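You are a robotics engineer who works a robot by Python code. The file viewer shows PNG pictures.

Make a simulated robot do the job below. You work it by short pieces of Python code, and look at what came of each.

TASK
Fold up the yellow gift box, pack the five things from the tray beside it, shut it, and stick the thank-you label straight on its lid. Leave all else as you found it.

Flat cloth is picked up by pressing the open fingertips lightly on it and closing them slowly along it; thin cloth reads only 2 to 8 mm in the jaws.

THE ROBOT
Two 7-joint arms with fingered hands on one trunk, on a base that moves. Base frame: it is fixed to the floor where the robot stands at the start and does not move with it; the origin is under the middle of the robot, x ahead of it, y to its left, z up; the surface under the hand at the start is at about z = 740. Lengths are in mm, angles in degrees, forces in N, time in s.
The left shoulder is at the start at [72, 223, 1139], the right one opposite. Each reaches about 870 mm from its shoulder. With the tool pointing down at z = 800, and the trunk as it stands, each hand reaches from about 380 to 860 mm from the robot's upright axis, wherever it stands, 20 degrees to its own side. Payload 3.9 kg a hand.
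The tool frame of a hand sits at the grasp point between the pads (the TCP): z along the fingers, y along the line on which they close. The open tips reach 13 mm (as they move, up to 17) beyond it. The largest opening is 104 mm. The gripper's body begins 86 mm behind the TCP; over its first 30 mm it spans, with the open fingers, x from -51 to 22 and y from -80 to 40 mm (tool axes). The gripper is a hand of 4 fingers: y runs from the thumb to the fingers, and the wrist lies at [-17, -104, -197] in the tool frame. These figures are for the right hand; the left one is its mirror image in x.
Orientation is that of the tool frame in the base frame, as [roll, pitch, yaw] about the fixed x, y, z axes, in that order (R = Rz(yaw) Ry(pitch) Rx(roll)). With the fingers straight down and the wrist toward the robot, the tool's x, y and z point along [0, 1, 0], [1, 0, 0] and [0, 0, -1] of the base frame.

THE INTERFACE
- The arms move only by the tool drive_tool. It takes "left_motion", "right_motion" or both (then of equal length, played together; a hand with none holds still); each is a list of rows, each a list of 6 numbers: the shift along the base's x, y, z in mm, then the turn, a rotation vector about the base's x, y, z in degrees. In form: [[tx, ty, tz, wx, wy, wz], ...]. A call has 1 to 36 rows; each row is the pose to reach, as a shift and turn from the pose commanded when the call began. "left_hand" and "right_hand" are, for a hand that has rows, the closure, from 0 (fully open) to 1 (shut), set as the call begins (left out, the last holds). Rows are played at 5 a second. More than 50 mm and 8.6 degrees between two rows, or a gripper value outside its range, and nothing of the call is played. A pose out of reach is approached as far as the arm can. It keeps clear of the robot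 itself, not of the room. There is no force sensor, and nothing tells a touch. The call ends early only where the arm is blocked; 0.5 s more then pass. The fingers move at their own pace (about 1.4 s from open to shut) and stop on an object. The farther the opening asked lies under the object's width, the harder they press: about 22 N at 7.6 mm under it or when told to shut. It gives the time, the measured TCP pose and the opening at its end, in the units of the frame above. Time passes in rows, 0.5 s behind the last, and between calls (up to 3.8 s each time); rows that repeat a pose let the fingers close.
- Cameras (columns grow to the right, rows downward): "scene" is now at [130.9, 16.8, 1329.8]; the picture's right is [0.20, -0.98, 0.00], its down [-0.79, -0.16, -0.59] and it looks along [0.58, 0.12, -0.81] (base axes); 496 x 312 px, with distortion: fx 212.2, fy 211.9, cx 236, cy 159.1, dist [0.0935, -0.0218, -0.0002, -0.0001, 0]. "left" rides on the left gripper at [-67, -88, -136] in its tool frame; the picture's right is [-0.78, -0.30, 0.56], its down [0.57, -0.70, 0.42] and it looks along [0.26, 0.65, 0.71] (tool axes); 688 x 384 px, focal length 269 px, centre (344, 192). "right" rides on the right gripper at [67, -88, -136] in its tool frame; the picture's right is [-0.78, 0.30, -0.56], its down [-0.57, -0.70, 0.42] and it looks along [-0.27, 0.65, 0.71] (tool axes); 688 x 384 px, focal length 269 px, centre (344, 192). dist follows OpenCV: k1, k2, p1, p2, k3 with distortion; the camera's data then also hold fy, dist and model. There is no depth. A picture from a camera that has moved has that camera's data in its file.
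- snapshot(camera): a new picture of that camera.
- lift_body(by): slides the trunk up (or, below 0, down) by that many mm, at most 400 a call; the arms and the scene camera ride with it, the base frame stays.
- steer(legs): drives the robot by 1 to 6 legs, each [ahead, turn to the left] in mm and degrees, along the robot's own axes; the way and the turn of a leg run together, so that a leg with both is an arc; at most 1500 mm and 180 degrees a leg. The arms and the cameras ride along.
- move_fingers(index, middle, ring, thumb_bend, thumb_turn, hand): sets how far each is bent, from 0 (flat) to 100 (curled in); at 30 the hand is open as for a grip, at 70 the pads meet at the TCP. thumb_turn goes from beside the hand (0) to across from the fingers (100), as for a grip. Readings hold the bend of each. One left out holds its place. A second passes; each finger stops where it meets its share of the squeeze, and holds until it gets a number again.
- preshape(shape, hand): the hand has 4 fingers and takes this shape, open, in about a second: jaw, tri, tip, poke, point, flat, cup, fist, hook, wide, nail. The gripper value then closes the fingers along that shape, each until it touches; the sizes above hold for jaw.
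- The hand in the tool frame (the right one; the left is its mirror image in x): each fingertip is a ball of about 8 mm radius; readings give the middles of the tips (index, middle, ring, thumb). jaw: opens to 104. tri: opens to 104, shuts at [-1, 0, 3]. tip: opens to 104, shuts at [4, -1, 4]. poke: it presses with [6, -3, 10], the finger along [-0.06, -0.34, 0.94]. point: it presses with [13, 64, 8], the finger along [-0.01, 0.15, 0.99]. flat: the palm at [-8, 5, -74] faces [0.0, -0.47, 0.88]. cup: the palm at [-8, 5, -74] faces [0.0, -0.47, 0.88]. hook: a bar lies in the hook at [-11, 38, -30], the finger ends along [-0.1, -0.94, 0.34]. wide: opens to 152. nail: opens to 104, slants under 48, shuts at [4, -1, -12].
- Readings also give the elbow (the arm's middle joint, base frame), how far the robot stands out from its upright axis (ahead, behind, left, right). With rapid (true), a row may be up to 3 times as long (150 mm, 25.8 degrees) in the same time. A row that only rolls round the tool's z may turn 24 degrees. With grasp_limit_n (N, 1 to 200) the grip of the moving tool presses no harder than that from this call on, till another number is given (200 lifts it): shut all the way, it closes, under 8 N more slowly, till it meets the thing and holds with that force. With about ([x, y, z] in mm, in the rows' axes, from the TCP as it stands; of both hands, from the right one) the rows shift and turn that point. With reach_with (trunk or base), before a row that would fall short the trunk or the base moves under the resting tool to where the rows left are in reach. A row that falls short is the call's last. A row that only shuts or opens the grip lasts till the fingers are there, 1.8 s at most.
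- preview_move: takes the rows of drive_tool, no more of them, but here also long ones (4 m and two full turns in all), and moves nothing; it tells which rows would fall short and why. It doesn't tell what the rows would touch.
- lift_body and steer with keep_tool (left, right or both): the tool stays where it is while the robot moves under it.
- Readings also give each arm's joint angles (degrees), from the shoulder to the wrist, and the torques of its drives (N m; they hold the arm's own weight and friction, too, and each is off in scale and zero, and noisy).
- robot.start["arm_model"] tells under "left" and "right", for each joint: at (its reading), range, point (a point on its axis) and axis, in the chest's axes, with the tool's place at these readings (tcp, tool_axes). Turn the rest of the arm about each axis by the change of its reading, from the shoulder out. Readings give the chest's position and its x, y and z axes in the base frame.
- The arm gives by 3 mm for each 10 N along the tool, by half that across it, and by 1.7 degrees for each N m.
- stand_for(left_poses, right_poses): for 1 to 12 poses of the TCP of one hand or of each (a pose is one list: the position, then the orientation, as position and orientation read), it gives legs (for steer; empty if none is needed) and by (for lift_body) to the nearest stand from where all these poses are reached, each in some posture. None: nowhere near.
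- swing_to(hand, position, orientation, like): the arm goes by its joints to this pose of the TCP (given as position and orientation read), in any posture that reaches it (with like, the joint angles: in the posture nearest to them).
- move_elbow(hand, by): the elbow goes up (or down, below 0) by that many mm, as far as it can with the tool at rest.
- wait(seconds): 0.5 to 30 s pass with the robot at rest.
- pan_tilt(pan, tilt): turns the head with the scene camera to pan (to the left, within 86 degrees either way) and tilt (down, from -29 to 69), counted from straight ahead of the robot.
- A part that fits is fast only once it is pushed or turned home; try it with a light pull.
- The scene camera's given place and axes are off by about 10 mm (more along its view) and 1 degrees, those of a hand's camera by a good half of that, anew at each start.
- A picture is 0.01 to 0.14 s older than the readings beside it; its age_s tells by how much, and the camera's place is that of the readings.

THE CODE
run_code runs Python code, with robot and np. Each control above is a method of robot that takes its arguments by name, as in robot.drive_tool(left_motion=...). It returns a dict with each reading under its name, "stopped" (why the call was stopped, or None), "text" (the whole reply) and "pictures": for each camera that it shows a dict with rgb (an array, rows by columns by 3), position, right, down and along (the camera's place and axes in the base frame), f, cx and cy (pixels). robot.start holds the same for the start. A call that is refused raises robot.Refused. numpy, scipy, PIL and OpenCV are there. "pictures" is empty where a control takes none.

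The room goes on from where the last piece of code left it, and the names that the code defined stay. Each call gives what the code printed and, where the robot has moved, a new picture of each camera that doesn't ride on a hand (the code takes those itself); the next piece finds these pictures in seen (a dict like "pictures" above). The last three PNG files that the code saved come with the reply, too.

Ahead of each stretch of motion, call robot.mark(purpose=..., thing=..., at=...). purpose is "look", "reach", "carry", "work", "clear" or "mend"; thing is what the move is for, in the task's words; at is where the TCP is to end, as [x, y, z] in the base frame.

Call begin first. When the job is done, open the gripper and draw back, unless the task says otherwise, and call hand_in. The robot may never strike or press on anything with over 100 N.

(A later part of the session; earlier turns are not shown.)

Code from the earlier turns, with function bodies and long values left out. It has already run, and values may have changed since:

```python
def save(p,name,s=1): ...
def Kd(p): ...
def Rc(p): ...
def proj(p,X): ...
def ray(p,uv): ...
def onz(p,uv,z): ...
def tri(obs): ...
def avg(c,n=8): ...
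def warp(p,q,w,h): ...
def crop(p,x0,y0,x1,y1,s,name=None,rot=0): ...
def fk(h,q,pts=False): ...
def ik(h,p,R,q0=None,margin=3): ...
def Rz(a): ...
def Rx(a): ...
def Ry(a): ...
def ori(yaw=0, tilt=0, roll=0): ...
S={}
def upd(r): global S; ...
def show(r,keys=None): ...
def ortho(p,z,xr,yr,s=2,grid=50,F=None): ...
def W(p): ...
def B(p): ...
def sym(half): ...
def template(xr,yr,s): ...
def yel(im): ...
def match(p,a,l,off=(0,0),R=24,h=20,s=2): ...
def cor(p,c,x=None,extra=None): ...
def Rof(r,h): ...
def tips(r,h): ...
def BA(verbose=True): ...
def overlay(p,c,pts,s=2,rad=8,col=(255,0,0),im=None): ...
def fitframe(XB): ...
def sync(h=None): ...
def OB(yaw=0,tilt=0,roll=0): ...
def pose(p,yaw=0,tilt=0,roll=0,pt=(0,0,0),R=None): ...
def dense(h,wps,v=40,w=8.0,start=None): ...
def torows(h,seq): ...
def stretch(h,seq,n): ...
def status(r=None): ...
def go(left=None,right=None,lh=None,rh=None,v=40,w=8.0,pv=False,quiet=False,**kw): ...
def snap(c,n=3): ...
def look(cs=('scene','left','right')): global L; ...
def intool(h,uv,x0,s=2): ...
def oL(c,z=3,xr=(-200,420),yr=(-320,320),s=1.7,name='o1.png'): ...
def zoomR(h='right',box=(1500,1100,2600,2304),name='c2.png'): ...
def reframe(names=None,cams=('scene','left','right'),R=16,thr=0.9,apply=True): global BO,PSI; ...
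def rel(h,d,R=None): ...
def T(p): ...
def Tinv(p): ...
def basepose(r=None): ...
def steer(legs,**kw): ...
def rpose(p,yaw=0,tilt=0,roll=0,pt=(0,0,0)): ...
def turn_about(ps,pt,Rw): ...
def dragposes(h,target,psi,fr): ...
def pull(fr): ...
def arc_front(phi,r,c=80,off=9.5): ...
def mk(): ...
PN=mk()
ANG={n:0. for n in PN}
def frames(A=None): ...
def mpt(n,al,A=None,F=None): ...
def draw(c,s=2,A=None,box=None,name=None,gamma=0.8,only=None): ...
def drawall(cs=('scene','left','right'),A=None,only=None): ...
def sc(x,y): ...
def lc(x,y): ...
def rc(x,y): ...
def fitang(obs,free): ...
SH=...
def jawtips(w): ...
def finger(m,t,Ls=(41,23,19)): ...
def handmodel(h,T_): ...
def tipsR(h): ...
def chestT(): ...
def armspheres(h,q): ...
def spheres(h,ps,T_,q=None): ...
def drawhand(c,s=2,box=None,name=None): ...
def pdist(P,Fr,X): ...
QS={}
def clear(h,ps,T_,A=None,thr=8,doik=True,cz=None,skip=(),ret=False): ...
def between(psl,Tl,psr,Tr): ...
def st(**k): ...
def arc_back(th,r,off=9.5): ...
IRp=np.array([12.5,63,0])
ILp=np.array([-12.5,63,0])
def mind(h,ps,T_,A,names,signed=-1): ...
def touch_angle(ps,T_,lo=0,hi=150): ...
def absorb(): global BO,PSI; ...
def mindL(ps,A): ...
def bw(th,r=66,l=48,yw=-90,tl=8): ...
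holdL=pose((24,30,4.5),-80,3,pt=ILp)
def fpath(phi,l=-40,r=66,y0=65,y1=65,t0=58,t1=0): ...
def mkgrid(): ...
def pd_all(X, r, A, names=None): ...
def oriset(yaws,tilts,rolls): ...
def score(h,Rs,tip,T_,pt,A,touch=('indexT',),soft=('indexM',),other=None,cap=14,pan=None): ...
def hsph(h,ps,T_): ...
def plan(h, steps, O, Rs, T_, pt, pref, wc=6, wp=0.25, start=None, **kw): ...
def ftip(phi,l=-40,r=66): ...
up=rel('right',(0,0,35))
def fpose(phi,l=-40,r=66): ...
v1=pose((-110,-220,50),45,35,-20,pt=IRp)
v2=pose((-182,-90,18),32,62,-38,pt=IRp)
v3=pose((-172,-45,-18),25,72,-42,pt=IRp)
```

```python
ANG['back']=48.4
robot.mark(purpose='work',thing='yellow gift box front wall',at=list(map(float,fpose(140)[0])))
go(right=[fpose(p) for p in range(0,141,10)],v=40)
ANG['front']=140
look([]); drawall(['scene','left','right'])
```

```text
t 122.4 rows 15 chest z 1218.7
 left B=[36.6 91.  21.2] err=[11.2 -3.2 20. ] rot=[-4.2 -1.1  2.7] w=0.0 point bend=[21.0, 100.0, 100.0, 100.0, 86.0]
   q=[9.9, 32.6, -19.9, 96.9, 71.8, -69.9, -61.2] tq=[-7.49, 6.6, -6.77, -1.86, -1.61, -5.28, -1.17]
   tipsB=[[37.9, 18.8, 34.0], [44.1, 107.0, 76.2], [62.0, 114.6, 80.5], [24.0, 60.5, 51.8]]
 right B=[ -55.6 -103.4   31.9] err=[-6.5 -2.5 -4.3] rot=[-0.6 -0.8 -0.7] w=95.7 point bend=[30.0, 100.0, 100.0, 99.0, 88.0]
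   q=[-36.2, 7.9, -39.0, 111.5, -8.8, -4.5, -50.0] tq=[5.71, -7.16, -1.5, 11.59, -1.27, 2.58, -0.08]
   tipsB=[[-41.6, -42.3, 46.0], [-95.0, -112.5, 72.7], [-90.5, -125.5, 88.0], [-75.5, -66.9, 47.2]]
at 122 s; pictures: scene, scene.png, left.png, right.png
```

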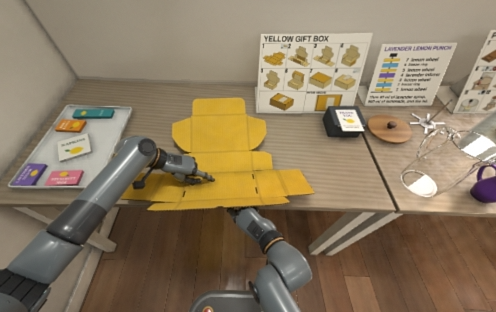

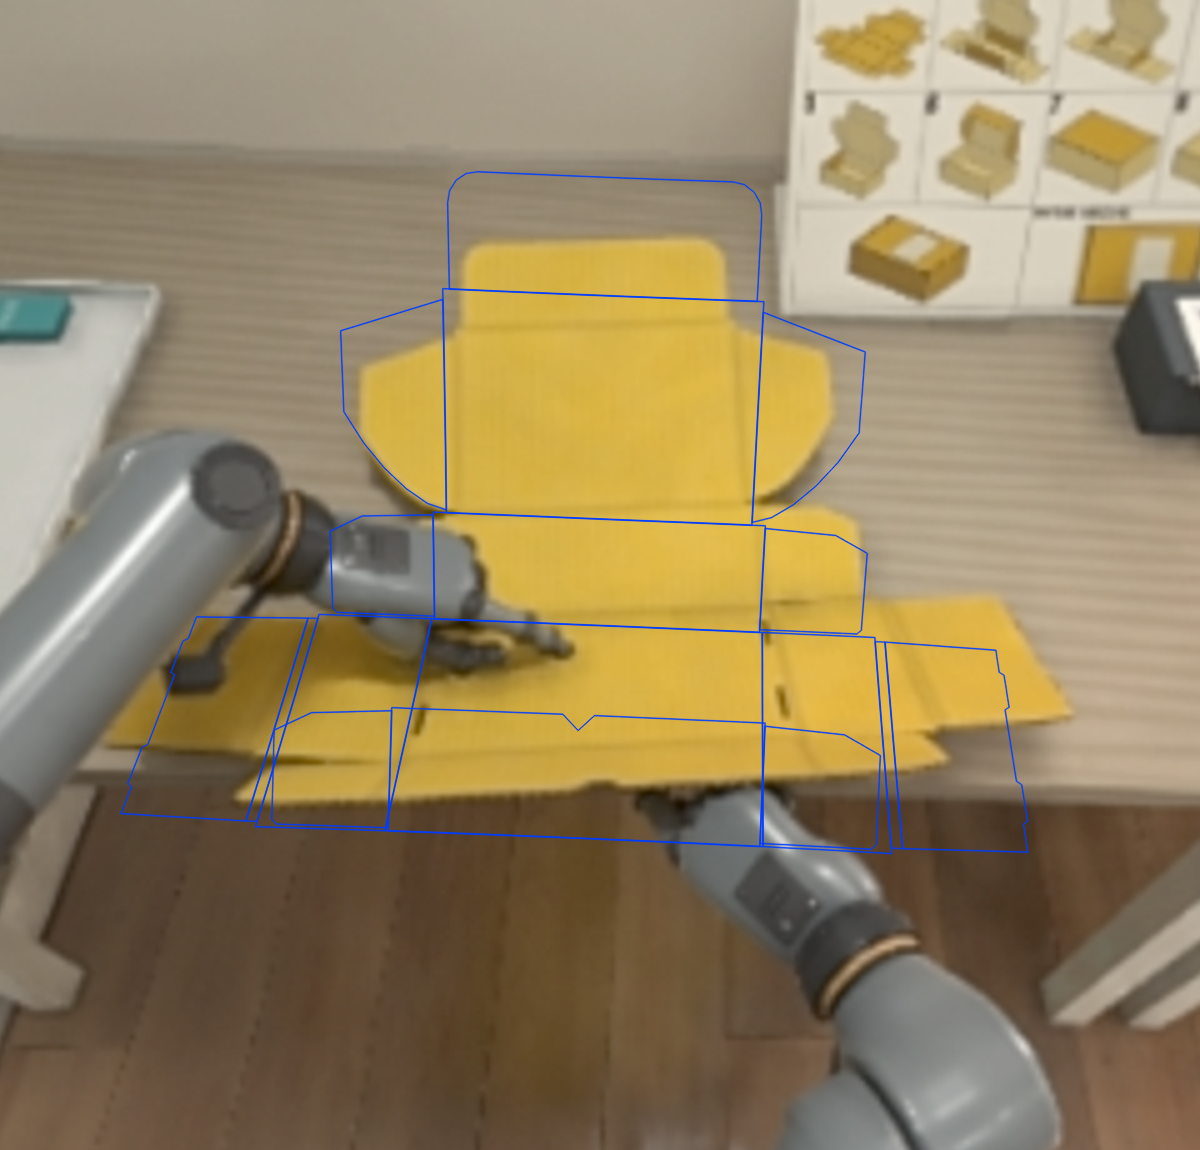

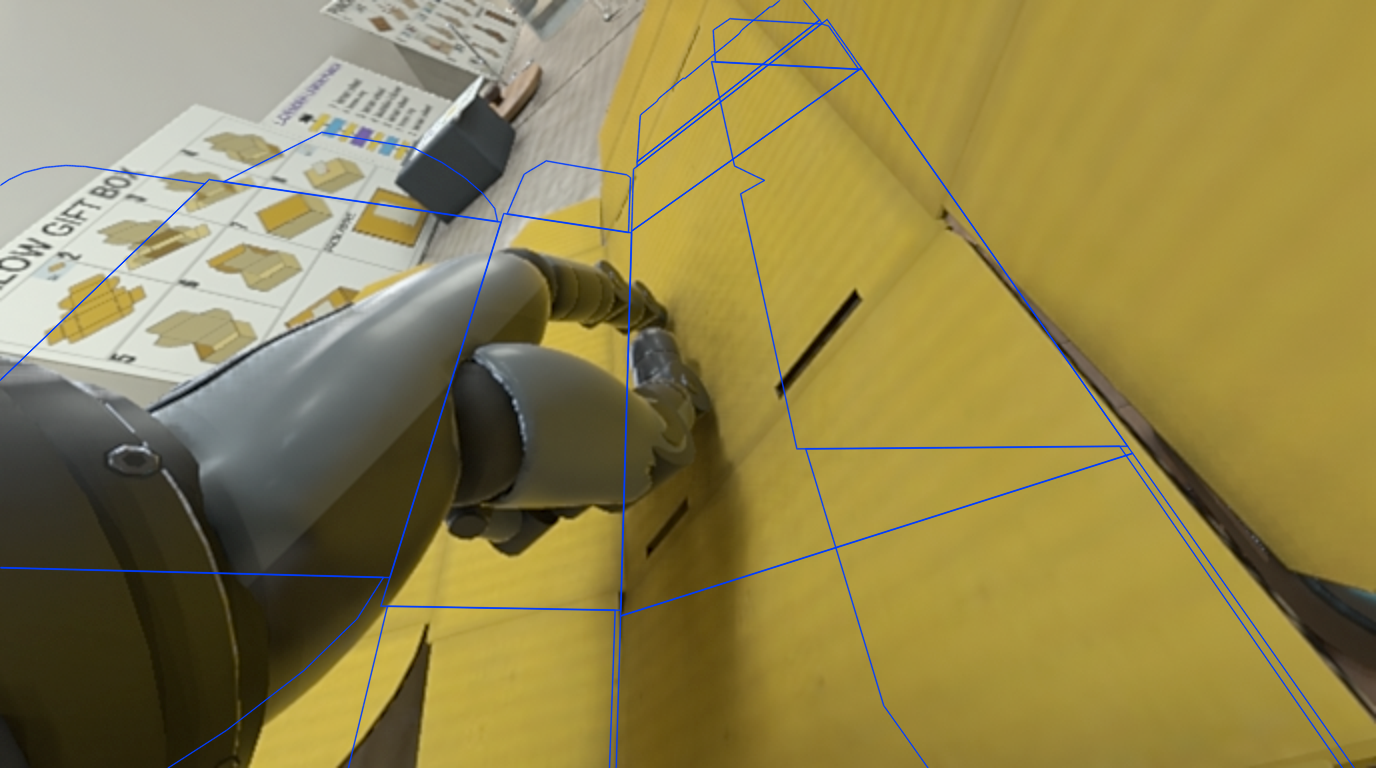

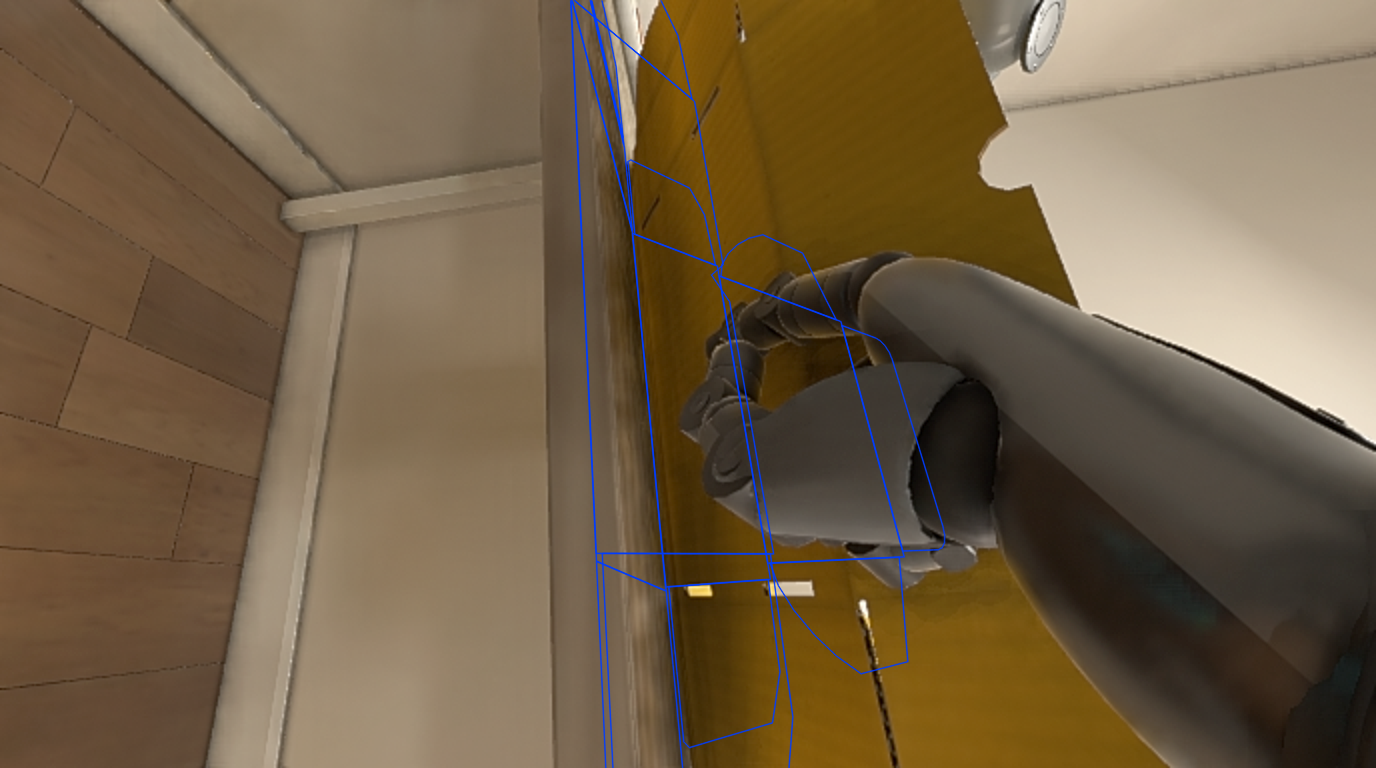

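```python
look([])
ANG.update(floor=25,front=15,back=45)
obs=[(sc(1072,716),'roR',(-73,-286)),(sc(998,597),'roR',(73,-286)),(sc(948,762),'efR',(-141,-191)),(sc(236,799),'efL',(-141,191)),(sc(108,745),'roL',(-73,286)),
(sc(362,369),'dustL',(281,179)),(sc(826,352),'dustR',(281,-179)),(lc(946,213),'floor',(-79,119)),(lc(858,297),'floor',(-57,114)),(lc(779,393),'floor',(-25,114)),(lc(647,553),'floor',(57,114)),(rc(1006,124),'front',(-158,10)),(rc(1031,186),'front',(-158,-10)),(rc(862,602),'floor',(-79,-119))]
fitang(obs,['floor','front','back','da','dl','dpsi']); absorb(); drawall(['scene','left','right']); status()
```

```text
{'floor': 27.4, 'front': 24.0, 'back': 48.1, 'da': 10.0, 'dl': -13.4, 'dpsi': 6.3} res px [ 0.2  0.5 -0.9  0.4  0.7 -0.9 -0.4  0.4 -0.6  6.  -0.4  0.1 -0.9 -0.2
 -2.   2.8  0.1 -1.2 -0.   0.1  1.9 -0.3  2.2  0.6  0.5 -2.2 -1.8  1.2]
box T [332.5 381.3 739. ] 4.8
 left B=[ 37.9 100.8  21.2] err=[10.8 -4.4 20. ] rot=[-4.3 -0.7  2.7] w=0.0 point bend=[21.0, 100.0, 100.0, 100.0, 86.0]
   q=[9.9, 32.6, -19.9, 96.9, 71.8, -69.9, -61.2] tq=[-7.49, 6.6, -6.77, -1.86, -1.61, -5.28, -1.17]
   tipsB=[[31.3, 29.0, 34.0], [47.0, 115.9, 76.2], [65.7, 121.5, 80.5], [22.0, 71.9, 51.8]]
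 right B=[-75.1 -82.3  31.9] err=[-6.8 -1.8 -4.3] rot=[-0.7 -0.8 -0.7] w=95.7 point bend=[30.0, 100.0, 100.0, 99.0, 88.0]
   q=[-36.2, 7.9, -39.0, 111.5, -8.8, -4.5, -50.0] tq=[5.71, -7.16, -1.5, 11.59, -1.27, 2.58, -0.08]
   tipsB=[[-54.5, -23.1, 46.0], [-115.2, -87.1, 72.7], [-112.2, -100.4, 88.0], [-90.9, -43.9, 47.2]]
at 122 s; pictures: scene.png, left.png, right.png
```

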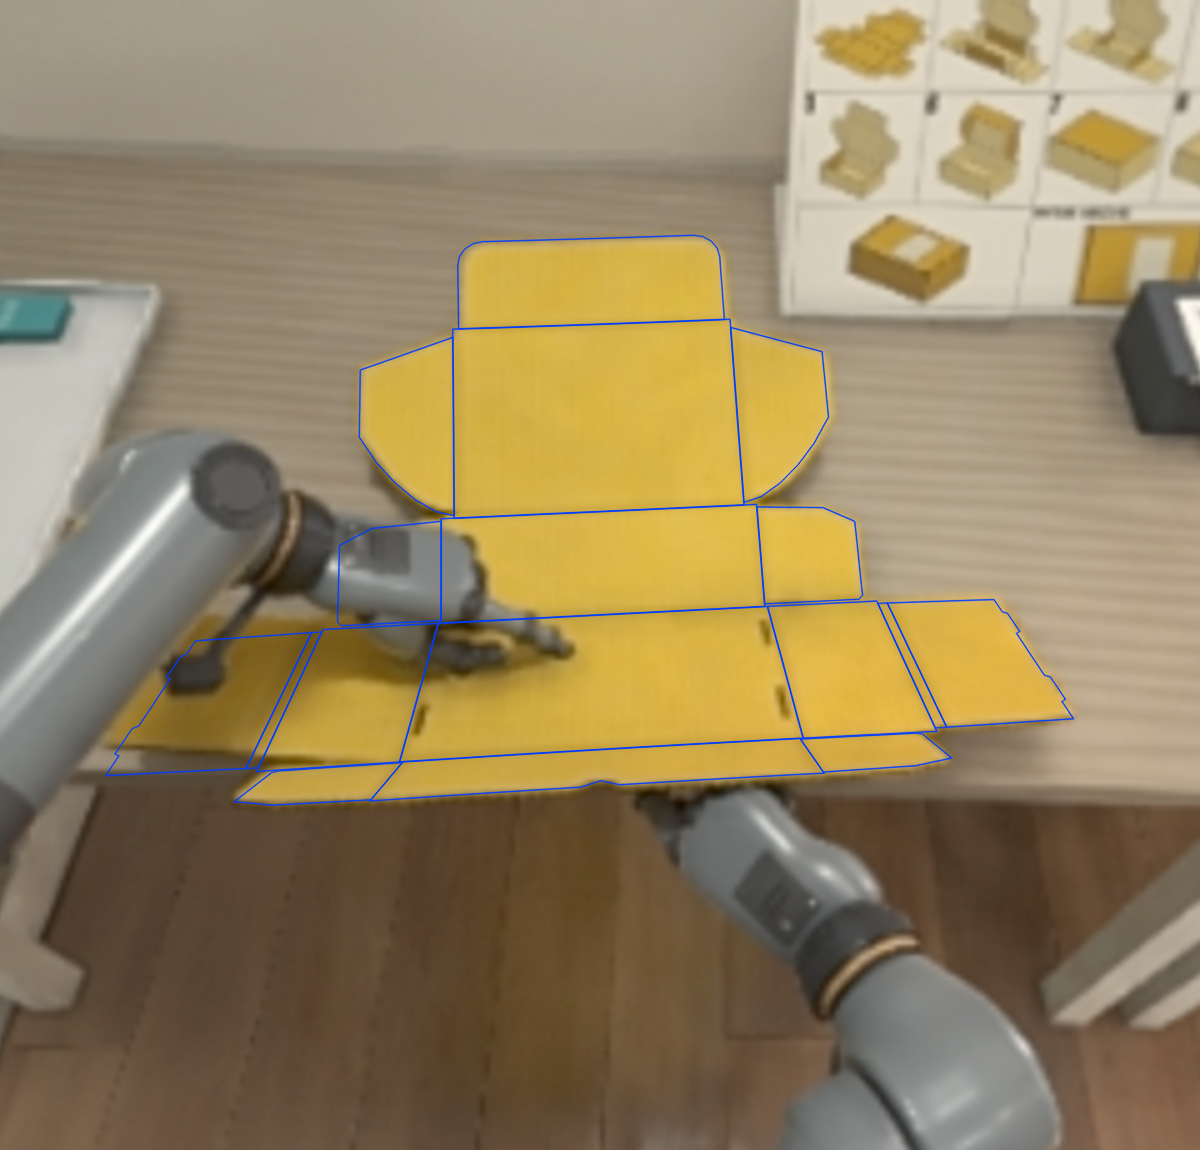

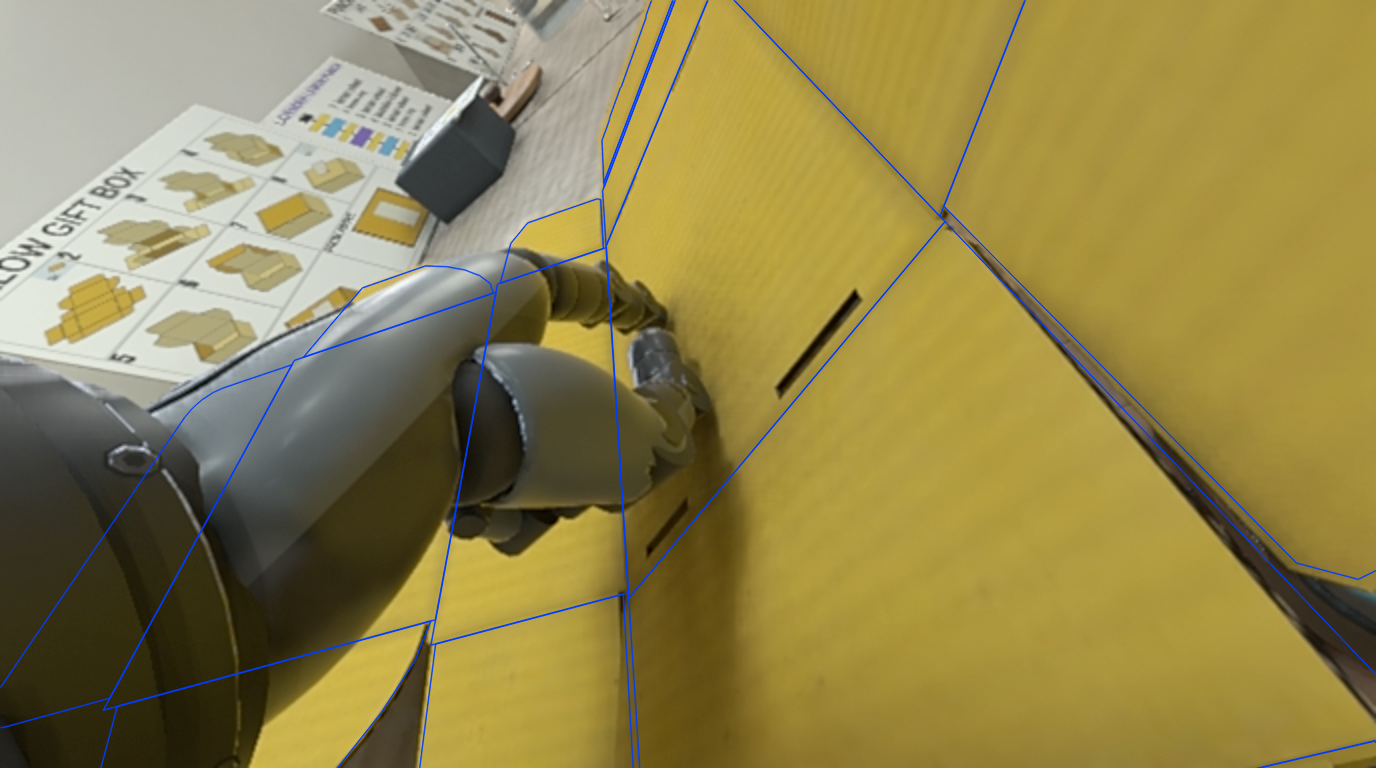

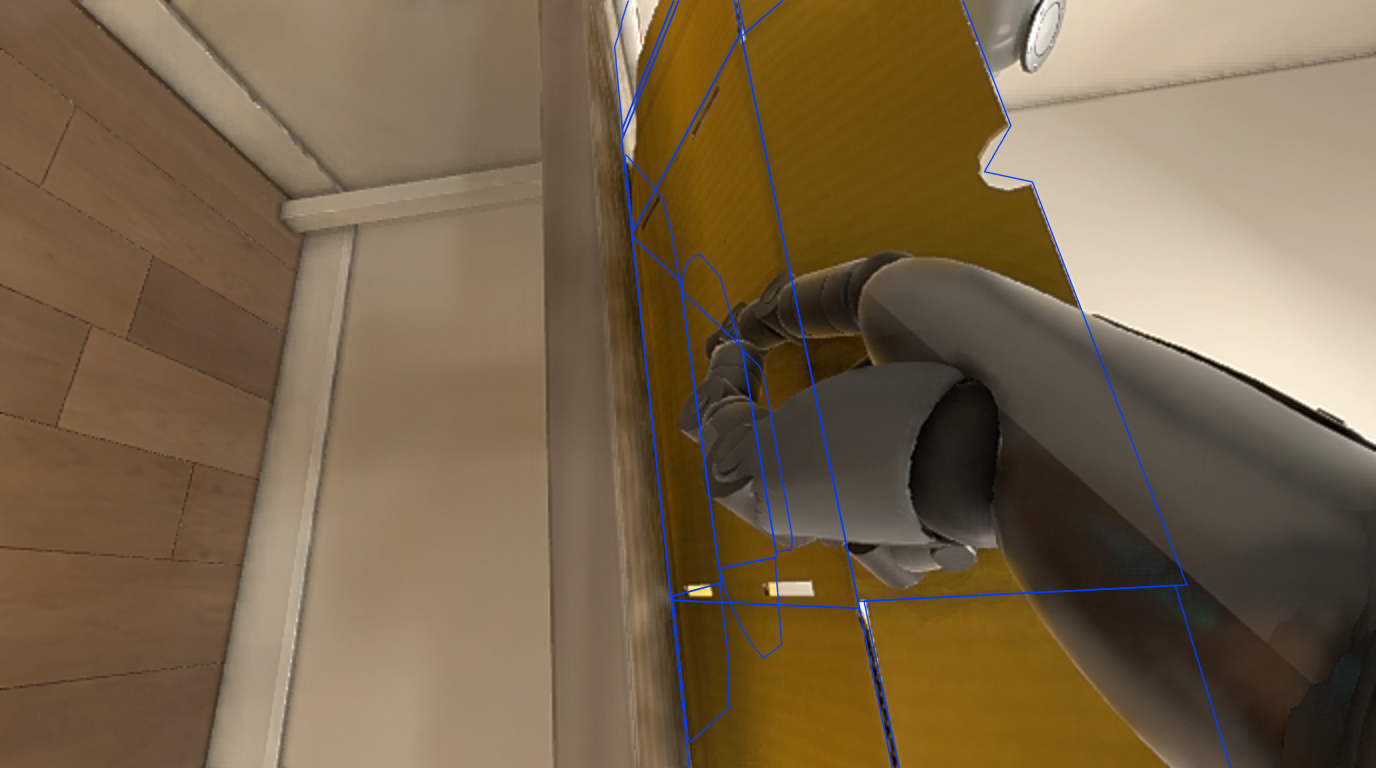

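```python
QS.clear()
mid=pose((-95,-25,28),36,42,-42,pt=IRp); end=fpose(0,-25)
for p in dense('right',[mid,end],20,8): print(B(p[0]+p[1]@IRp).round(0),clear('right',p,SH['point'],skip=tuple(PN)))
robot.mark(purpose='mend',thing='yellow gift box front wall',at=list(map(float,end[0])))
go(right=[mid,end],v=20)
ANG.update(floor=0,front=12)
look([]); drawall(['scene','left','right'])
```

```text
[-63. -23.  44.] ik0 el110 w1 
[-79. -24.  36.] ik0 el107 w8 
[-95. -25.  28.] ik0 el104 w15 
[-111.  -24.   17.] ik0 el95 w30 
[-128.  -24.    5.] ik0 el84 w45 
[-146.  -25.   -8.] ik0 el70 w61 
t 124.3 rows 6 chest z 1217.7
 left B=[ 31.  102.7  10.4] err=[ 3.9 -2.5  9.2] rot=[-1.6 -0.2  0.4] w=95.8 point bend=[38.0, 100.0, 100.0, 100.0, 86.0]
   q=[10.2, 32.9, -21.8, 96.8, 70.1, -70.9, -61.5] tq=[4.9, 6.72, 1.88, 2.51, -1.02, -0.76, -0.37]
   tipsB=[[23.2, 53.0, 10.1], [41.2, 114.8, 66.0], [60.1, 119.5, 70.4], [14.2, 73.1, 39.7]]
 right B=[-144.8  -77.7  -49.8] err=[-2.   0.3 -5.6] rot=[-0.   0.1 -0.9] w=95.7 point bend=[30.0, 100.0, 100.0, 99.0, 88.0]
   q=[-21.4, 16.9, -47.7, 69.5, 1.5, 61.2, -48.3] tq=[0.7, -1.75, -0.97, 4.81, -0.53, 1.27, -0.09]
   tipsB=[[-146.9, -24.3, -14.2], [-195.0, -100.4, -33.7], [-194.3, -117.1, -22.4], [-174.4, -48.6, -34.4]]
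at 124 s; pictures: scene, scene.png, left.png, right.png
```

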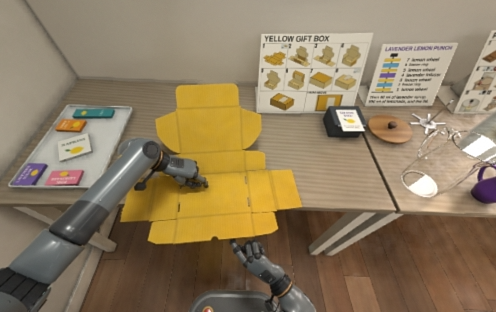

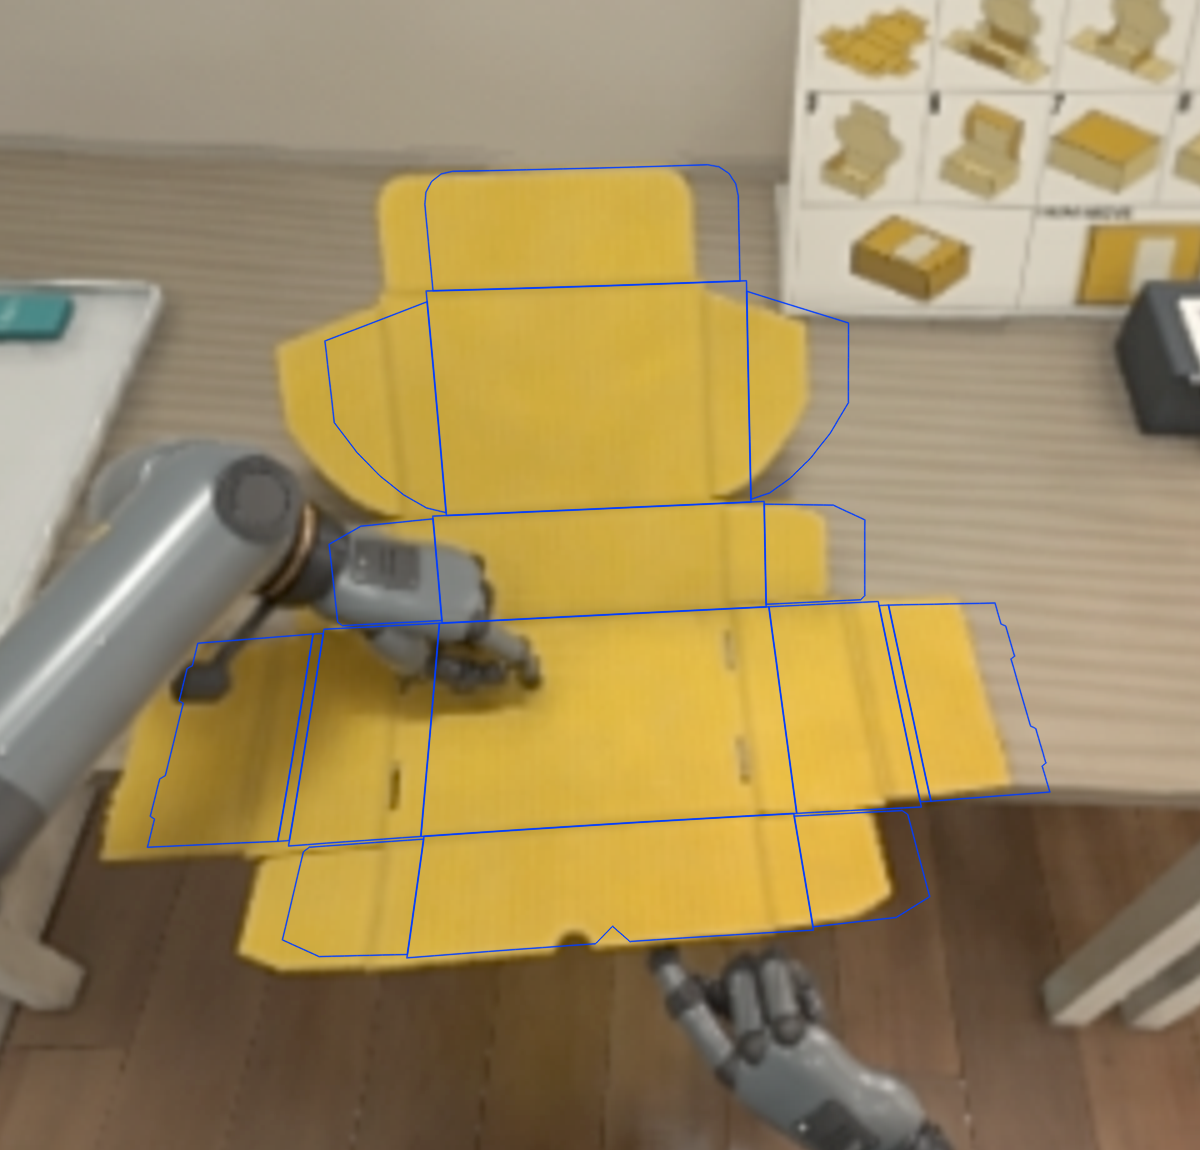

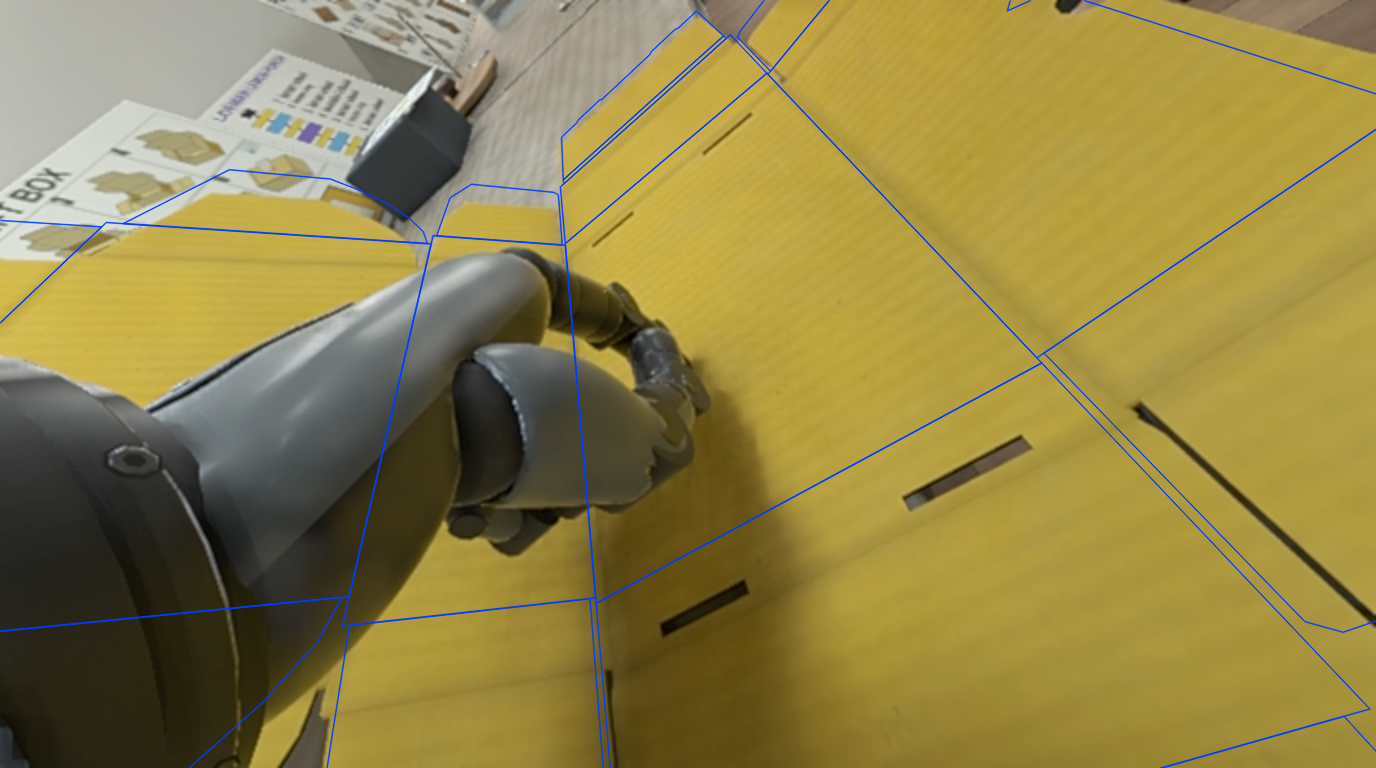

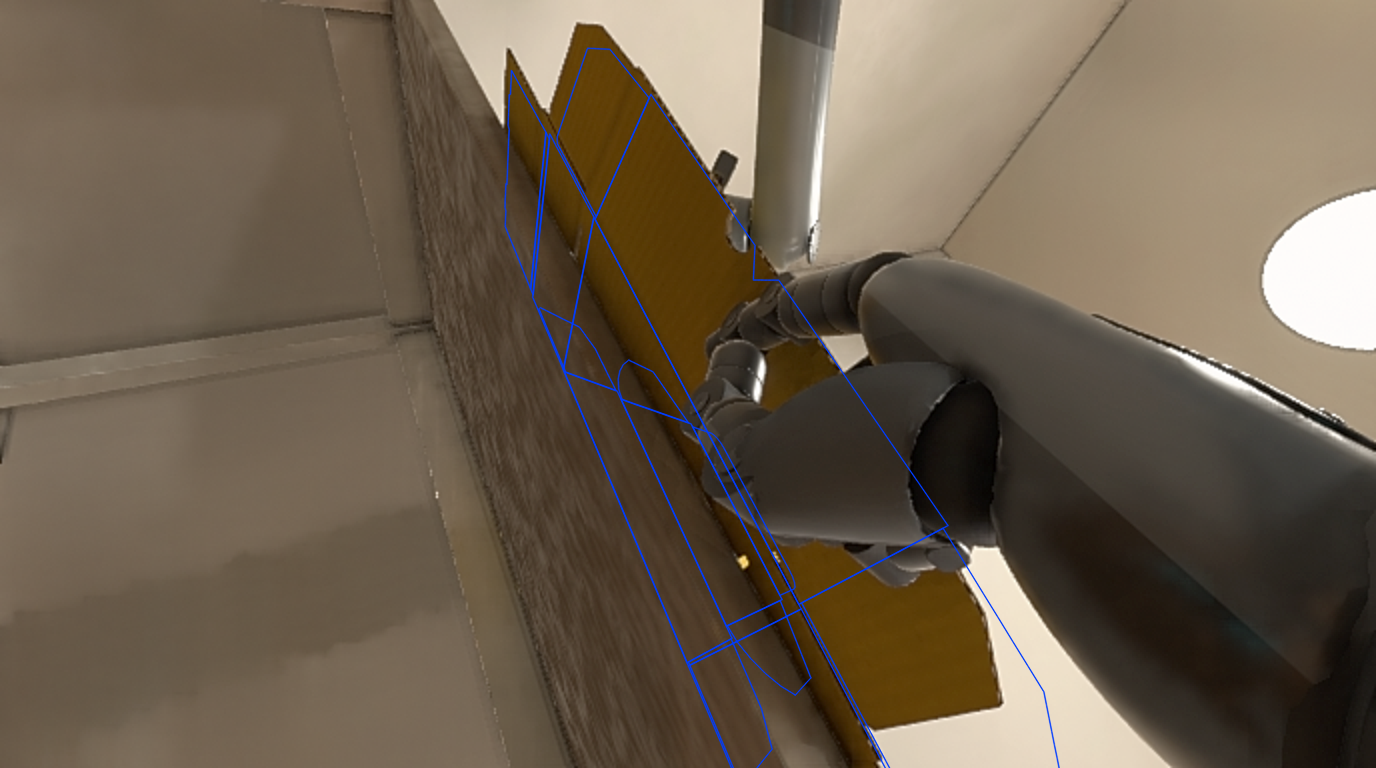

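```python
obs=[(sc(1010,785),'roR',(-73,-286)),(sc(958,599),'roR',(73,-286)),(sc(891,890),'efR',(-141,-191)),(sc(238,953),'efL',(-141,191)),(sc(103,859),'roL',(-73,286)),
(sc(277,350),'dustL',(281,179)),(sc(805,322),'dustR',(281,-179)),(lc(1136,405),'floor',(-79,119)),(lc(1027,442),'floor',(-57,114)),(lc(908,504),'floor',(-25,114)),(lc(662,629),'floor',(57,114)),(rc(1001,703),'efR',(-141,-191)),(rc(509,49),'roL',(-73,286))]
fitang(obs,['front','back','da','dl','dpsi']); absorb(); drawall(['scene']); status()
for l_ in(-290,-200,0,200,290): print(l_,'edge a',(286-T(W((0,l_,0)))[0]).round(0))
```

```text
{'front': 10.7, 'back': 48.0, 'da': -3.9, 'dl': 25.0, 'dpsi': 1.3} res px [ 0.5  0.8 -0.1  0.4  0.4  1.7  0.6  1.2 -0.1  1.6  0.   0.   0.   0.4
 -2.2  3.5 -1.3  1.  -0.2  0.6  3.3  0.5  3.   2.  -3.3 -5.6]
box T [326.5 405.9 739. ] 6.1
 left B=[36.7 76.8 10.4] err=[ 3.9 -2.6  9.2] rot=[-1.6 -0.2  0.4] w=95.8 point bend=[38.0, 100.0, 100.0, 100.0, 86.0]
   q=[10.2, 32.9, -21.8, 96.8, 70.1, -70.9, -61.5] tq=[4.9, 6.72, 1.88, 2.51, -1.02, -0.76, -0.37]
   tipsB=[[27.8, 27.4, 10.1], [47.1, 88.8, 66.0], [66.1, 92.9, 70.4], [19.2, 47.6, 39.7]]
 right B=[-143.2  -99.5  -49.8] err=[-2.   0.3 -5.6] rot=[-0.   0.1 -0.9] w=95.7 point bend=[30.0, 100.0, 100.0, 99.0, 88.0]
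   q=[-21.4, 16.9, -47.7, 69.5, 1.5, 61.2, -48.3] tq=[0.7, -1.75, -0.97, 4.81, -0.53, 1.27, -0.09]
   tipsB=[[-144.1, -46.0, -14.2], [-194.0, -121.0, -33.7], [-193.6, -137.6, -22.4], [-172.2, -69.6, -34.4]]
-290 edge a -71.0
-200 edge a -62.0
0 edge a -40.0
200 edge a -19.0
290 edge a -10.0
at 124 s; pictures: scene.png
```

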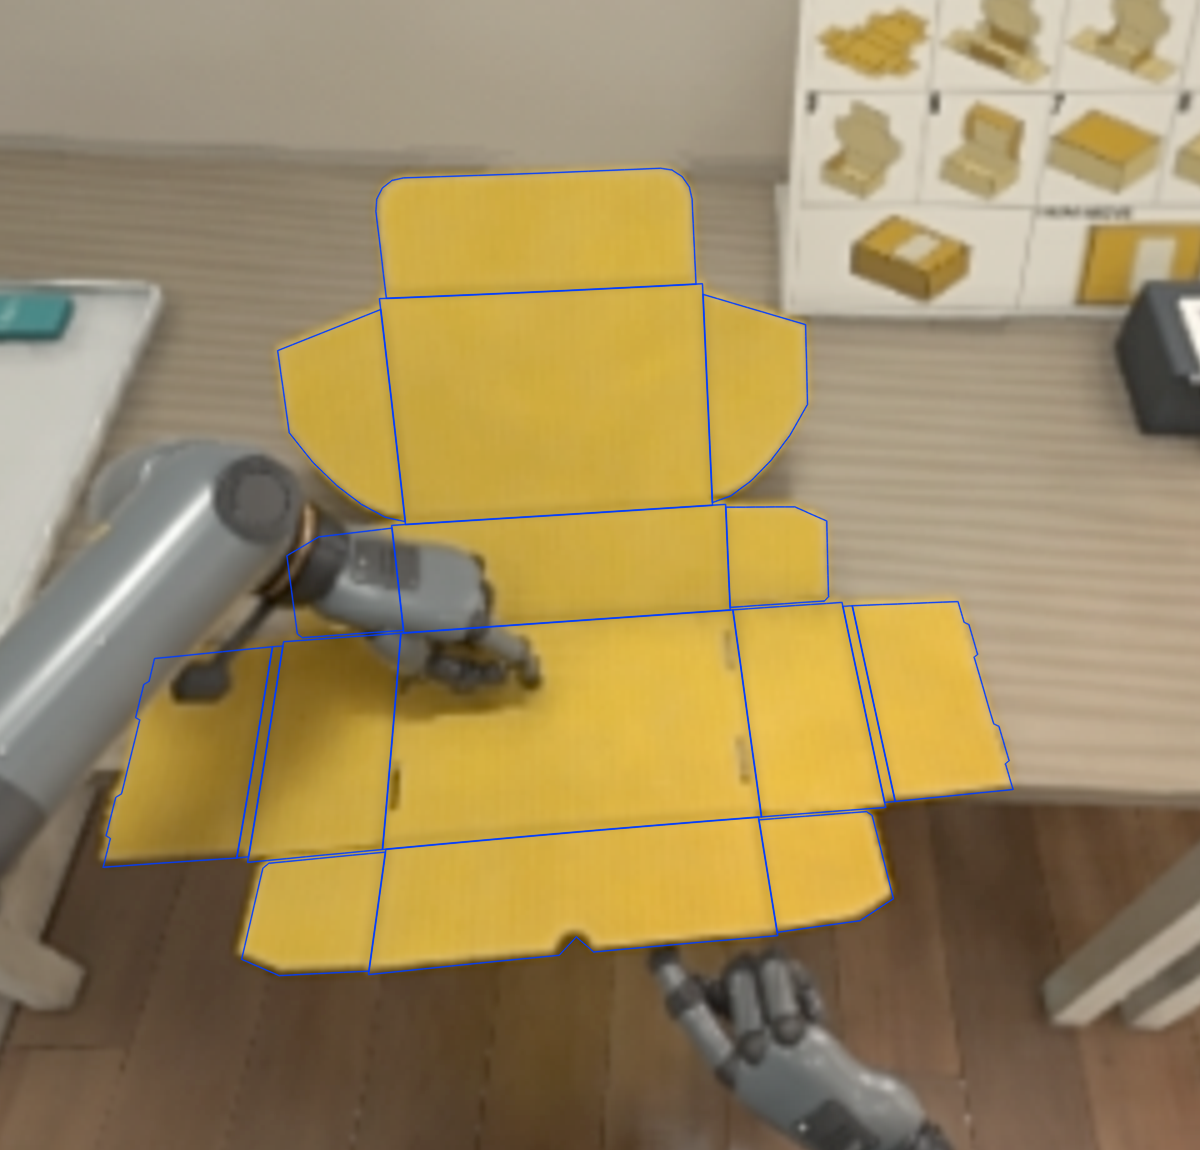

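```python
QS.clear()
holdL=pose((-30,12,0),-92,-18,pt=ILp)
for ph in(60,90,100,110): print(ph,clear('left',holdL,SH['point'],st(front=ph),thr=14,skip=('floor',)),between(holdL,SH['point'],fpose(ph,-30),SH['point']))
pL=[(*rel('left',(0,0,20)),10),pose((-30,12,20),-92,-18,pt=ILp),(*holdL,8)]
r=go(left=pL,v=30,pv=True)
if 'every row is in reach' in r['text']:
    robot.mark(purpose='mend',thing='yellow gift box',at=list(map(float,holdL[0])))
    go(left=pL,v=30)
    look([]); drawall(['scene','left'])
```

```text
60 ik0 el109 w-82 TABLE indexT:-8 hands indexP/indexT:80
90 ik0 el109 w-82 TABLE indexT:-8 hands indexP/indexT:53
100 ik0 el109 w-82 TABLE indexT:-8 hands indexP/indexT:44
110 ik0 el109 w-82 front+thumbB:12 front+indexP:12 TABLE indexT:-8 hands indexP/indexT:35
8 rows: every row is in reach
left fingertips at the last pose, as now bent (base frame): [[359.0, 378.0, 741.0], [384.0, 411.0, 815.0], [403.0, 411.0, 821.0], [352.0, 387.0, 776.0]]
t 126.4 rows 8 chest z 1217.3
 left B=[-15.3  69.7  29.5] err=[ 0.1 -1.7 10. ] rot=[-2.1  0.2 -0.5] w=95.8 point bend=[31.0, 100.0, 100.0, 100.0, 86.0]
   q=[11.4, 35.5, -34.5, 110.3, 50.3, -81.6, -43.7] tq=[5.22, 5.2, 3.03, 1.89, -1.04, 0.56, -0.17]
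   tipsB=[[-31.0, 11.6, 13.4], [-4.5, 60.4, 85.5], [14.8, 61.1, 90.7], [-35.7, 33.7, 47.1]]
 right B=[-143.7  -99.2  -50.1] err=[-2.4  0.6 -5.9] rot=[-0.1  0.2 -0.7] w=95.7 point bend=[30.0, 100.0, 100.0, 99.0, 88.0]
   q=[-21.3, 16.8, -47.7, 69.2, 1.6, 61.3, -48.3] tq=[0.57, -1.82, -0.75, 5.13, -0.56, 1.15, -0.07]
   tipsB=[[-144.6, -45.6, -14.6], [-194.3, -120.8, -33.8], [-193.9, -137.5, -22.6], [-172.6, -69.4, -34.7]]
at 126 s; pictures: scene, scene.png, left.png
```

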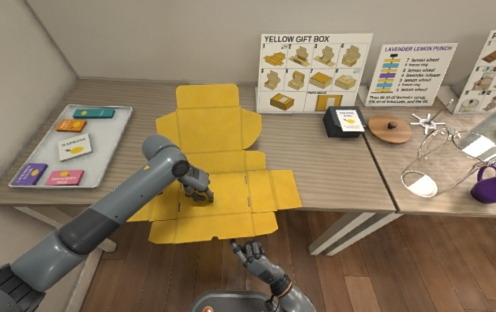

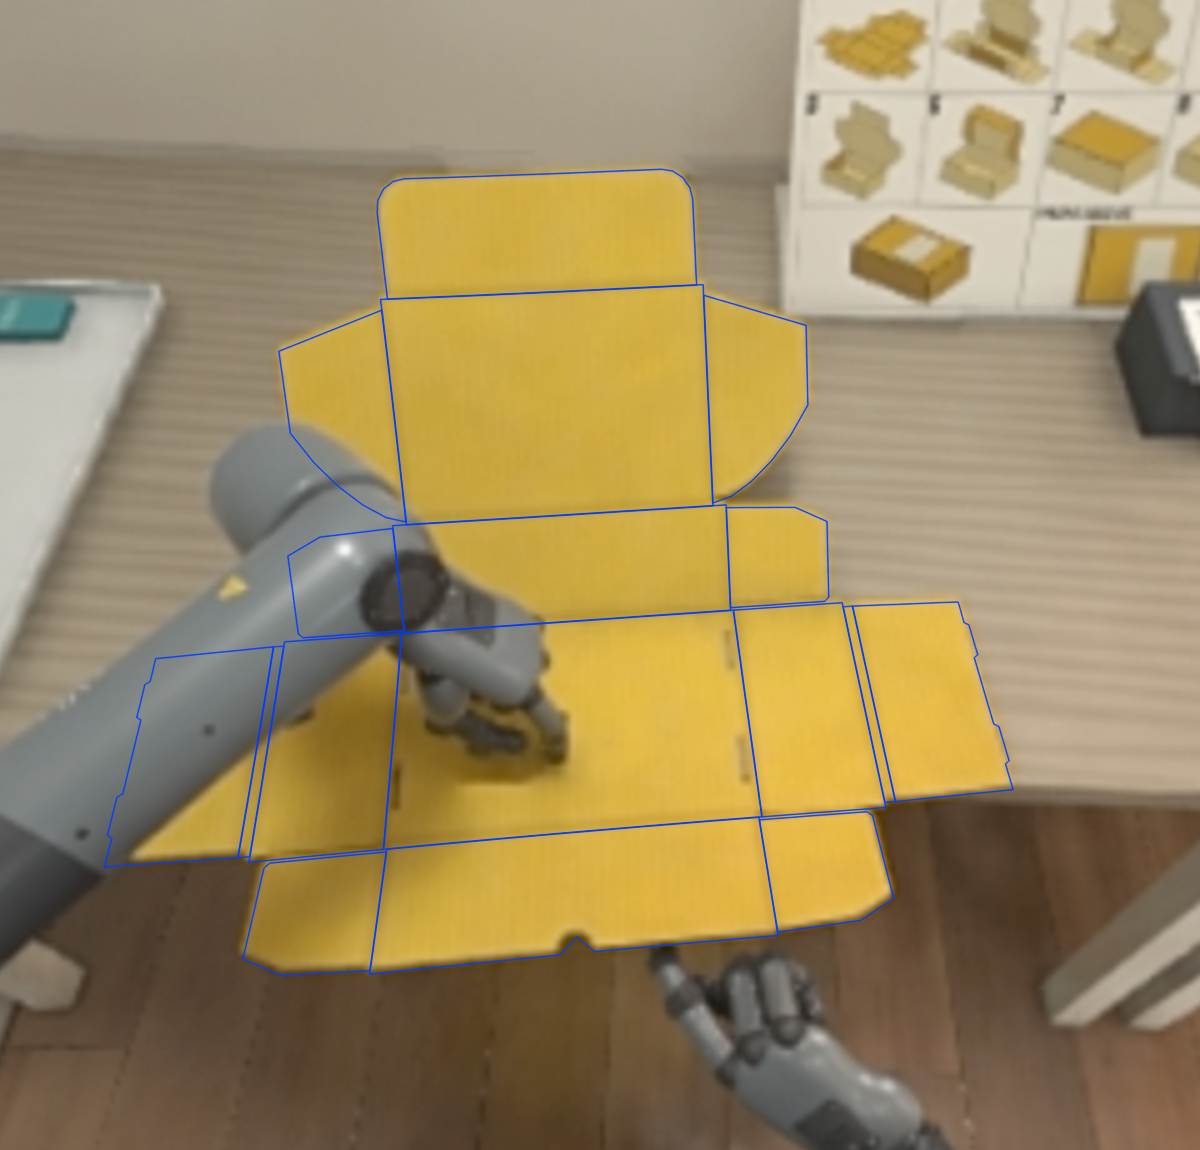

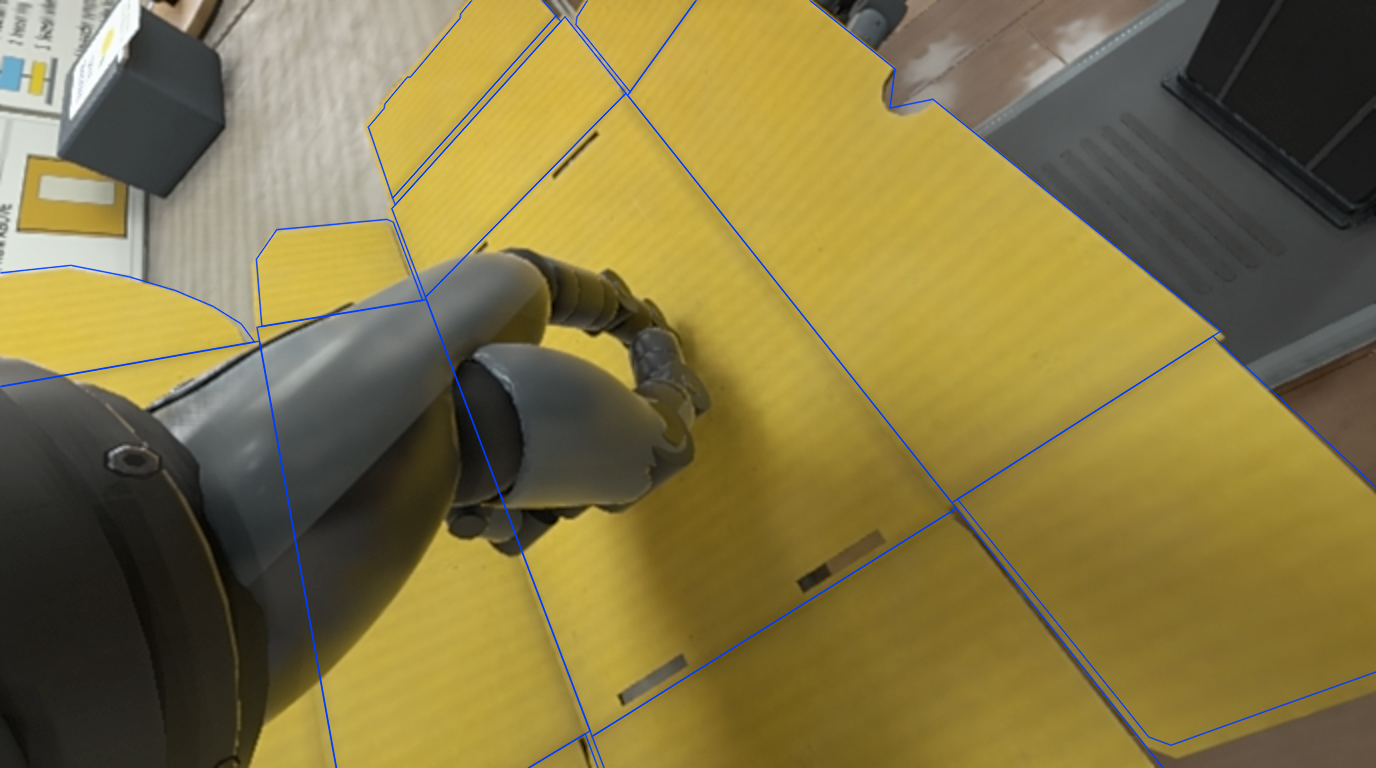

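```python
sync('right')
robot.mark(purpose='work',thing='yellow gift box front wall',at=list(map(float,fpose(100,-35,68)[0])))
go(right=[fpose(p,-35,68) for p in range(10,51,10)],v=40)
zl=B(tips(S,'left'))[0][2]
if zl<15.5:
    go(right=[fpose(p,-35,68) for p in range(60,101,10)],v=40); ANG['front']=100
else: ANG['front']=50
look([]); drawall(['scene','left','right'])
```

```text
t 127.9 rows 5 chest z 1218.5
 left B=[-12.   71.   28.9] err=[ 3.4 -0.5  9.4] rot=[-2.  -0.1 -0.2] w=95.8 point bend=[29.0, 100.0, 100.0, 100.0, 86.0]
   q=[11.3, 35.6, -34.3, 110.3, 50.1, -81.3, -43.6] tq=[4.3, 3.71, 1.28, 2.32, -0.39, -0.02, -0.13]
   tipsB=[[-26.9, 9.8, 11.3], [-1.4, 61.7, 85.0], [17.8, 62.5, 90.2], [-32.2, 34.9, 46.4]]
 right B=[-130.8  -91.    14.9] err=[-0.  -1.4  1.2] rot=[-0.5 -0.2  0.3] w=95.7 point bend=[32.0, 100.0, 100.0, 99.0, 88.0]
   q=[-28.6, 20.2, -45.2, 88.8, -3.0, 47.7, -48.6] tq=[1.76, -3.29, -1.12, 8.45, -0.72, 2.3, 0.0]
   tipsB=[[-130.1, -39.3, 46.0], [-181.7, -111.2, 32.0], [-181.6, -127.2, 44.1], [-159.4, -60.2, 28.6]]
t 129.4 rows 5 chest z 1218.5
 left B=[-12.1  70.6  29.3] err=[ 3.3 -0.9  9.8] rot=[-2.  -0.2 -0. ] w=0.0 point bend=[28.0, 100.0, 100.0, 100.0, 86.0]
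   q=[11.3, 35.5, -34.3, 110.3, 50.1, -81.2, -43.5] tq=[4.07, 4.58, 1.12, 1.68, -0.55, -0.46, -0.19]
   tipsB=[[-26.9, 10.7, 11.8], [-1.7, 61.3, 85.4], [17.6, 62.2, 90.7], [-32.3, 34.4, 46.7]]
 right B=[-83.7 -92.4  43.6] err=[-1.  -0.4  2.4] rot=[-0.4 -0.3  0.3] w=0.0 point bend=[26.0, 100.0, 100.0, 99.0, 88.0]
   q=[-28.6, 20.1, -42.5, 101.1, -4.7, 26.7, -44.6] tq=[1.46, -1.88, 0.7, 7.97, -0.49, 1.23, -0.09]
   tipsB=[[-80.6, -31.9, 75.1], [-132.4, -109.7, 68.7], [-131.0, -124.8, 82.0], [-109.7, -59.8, 58.4]]
at 129 s; pictures: scene, scene.png, left.png, right.png
```

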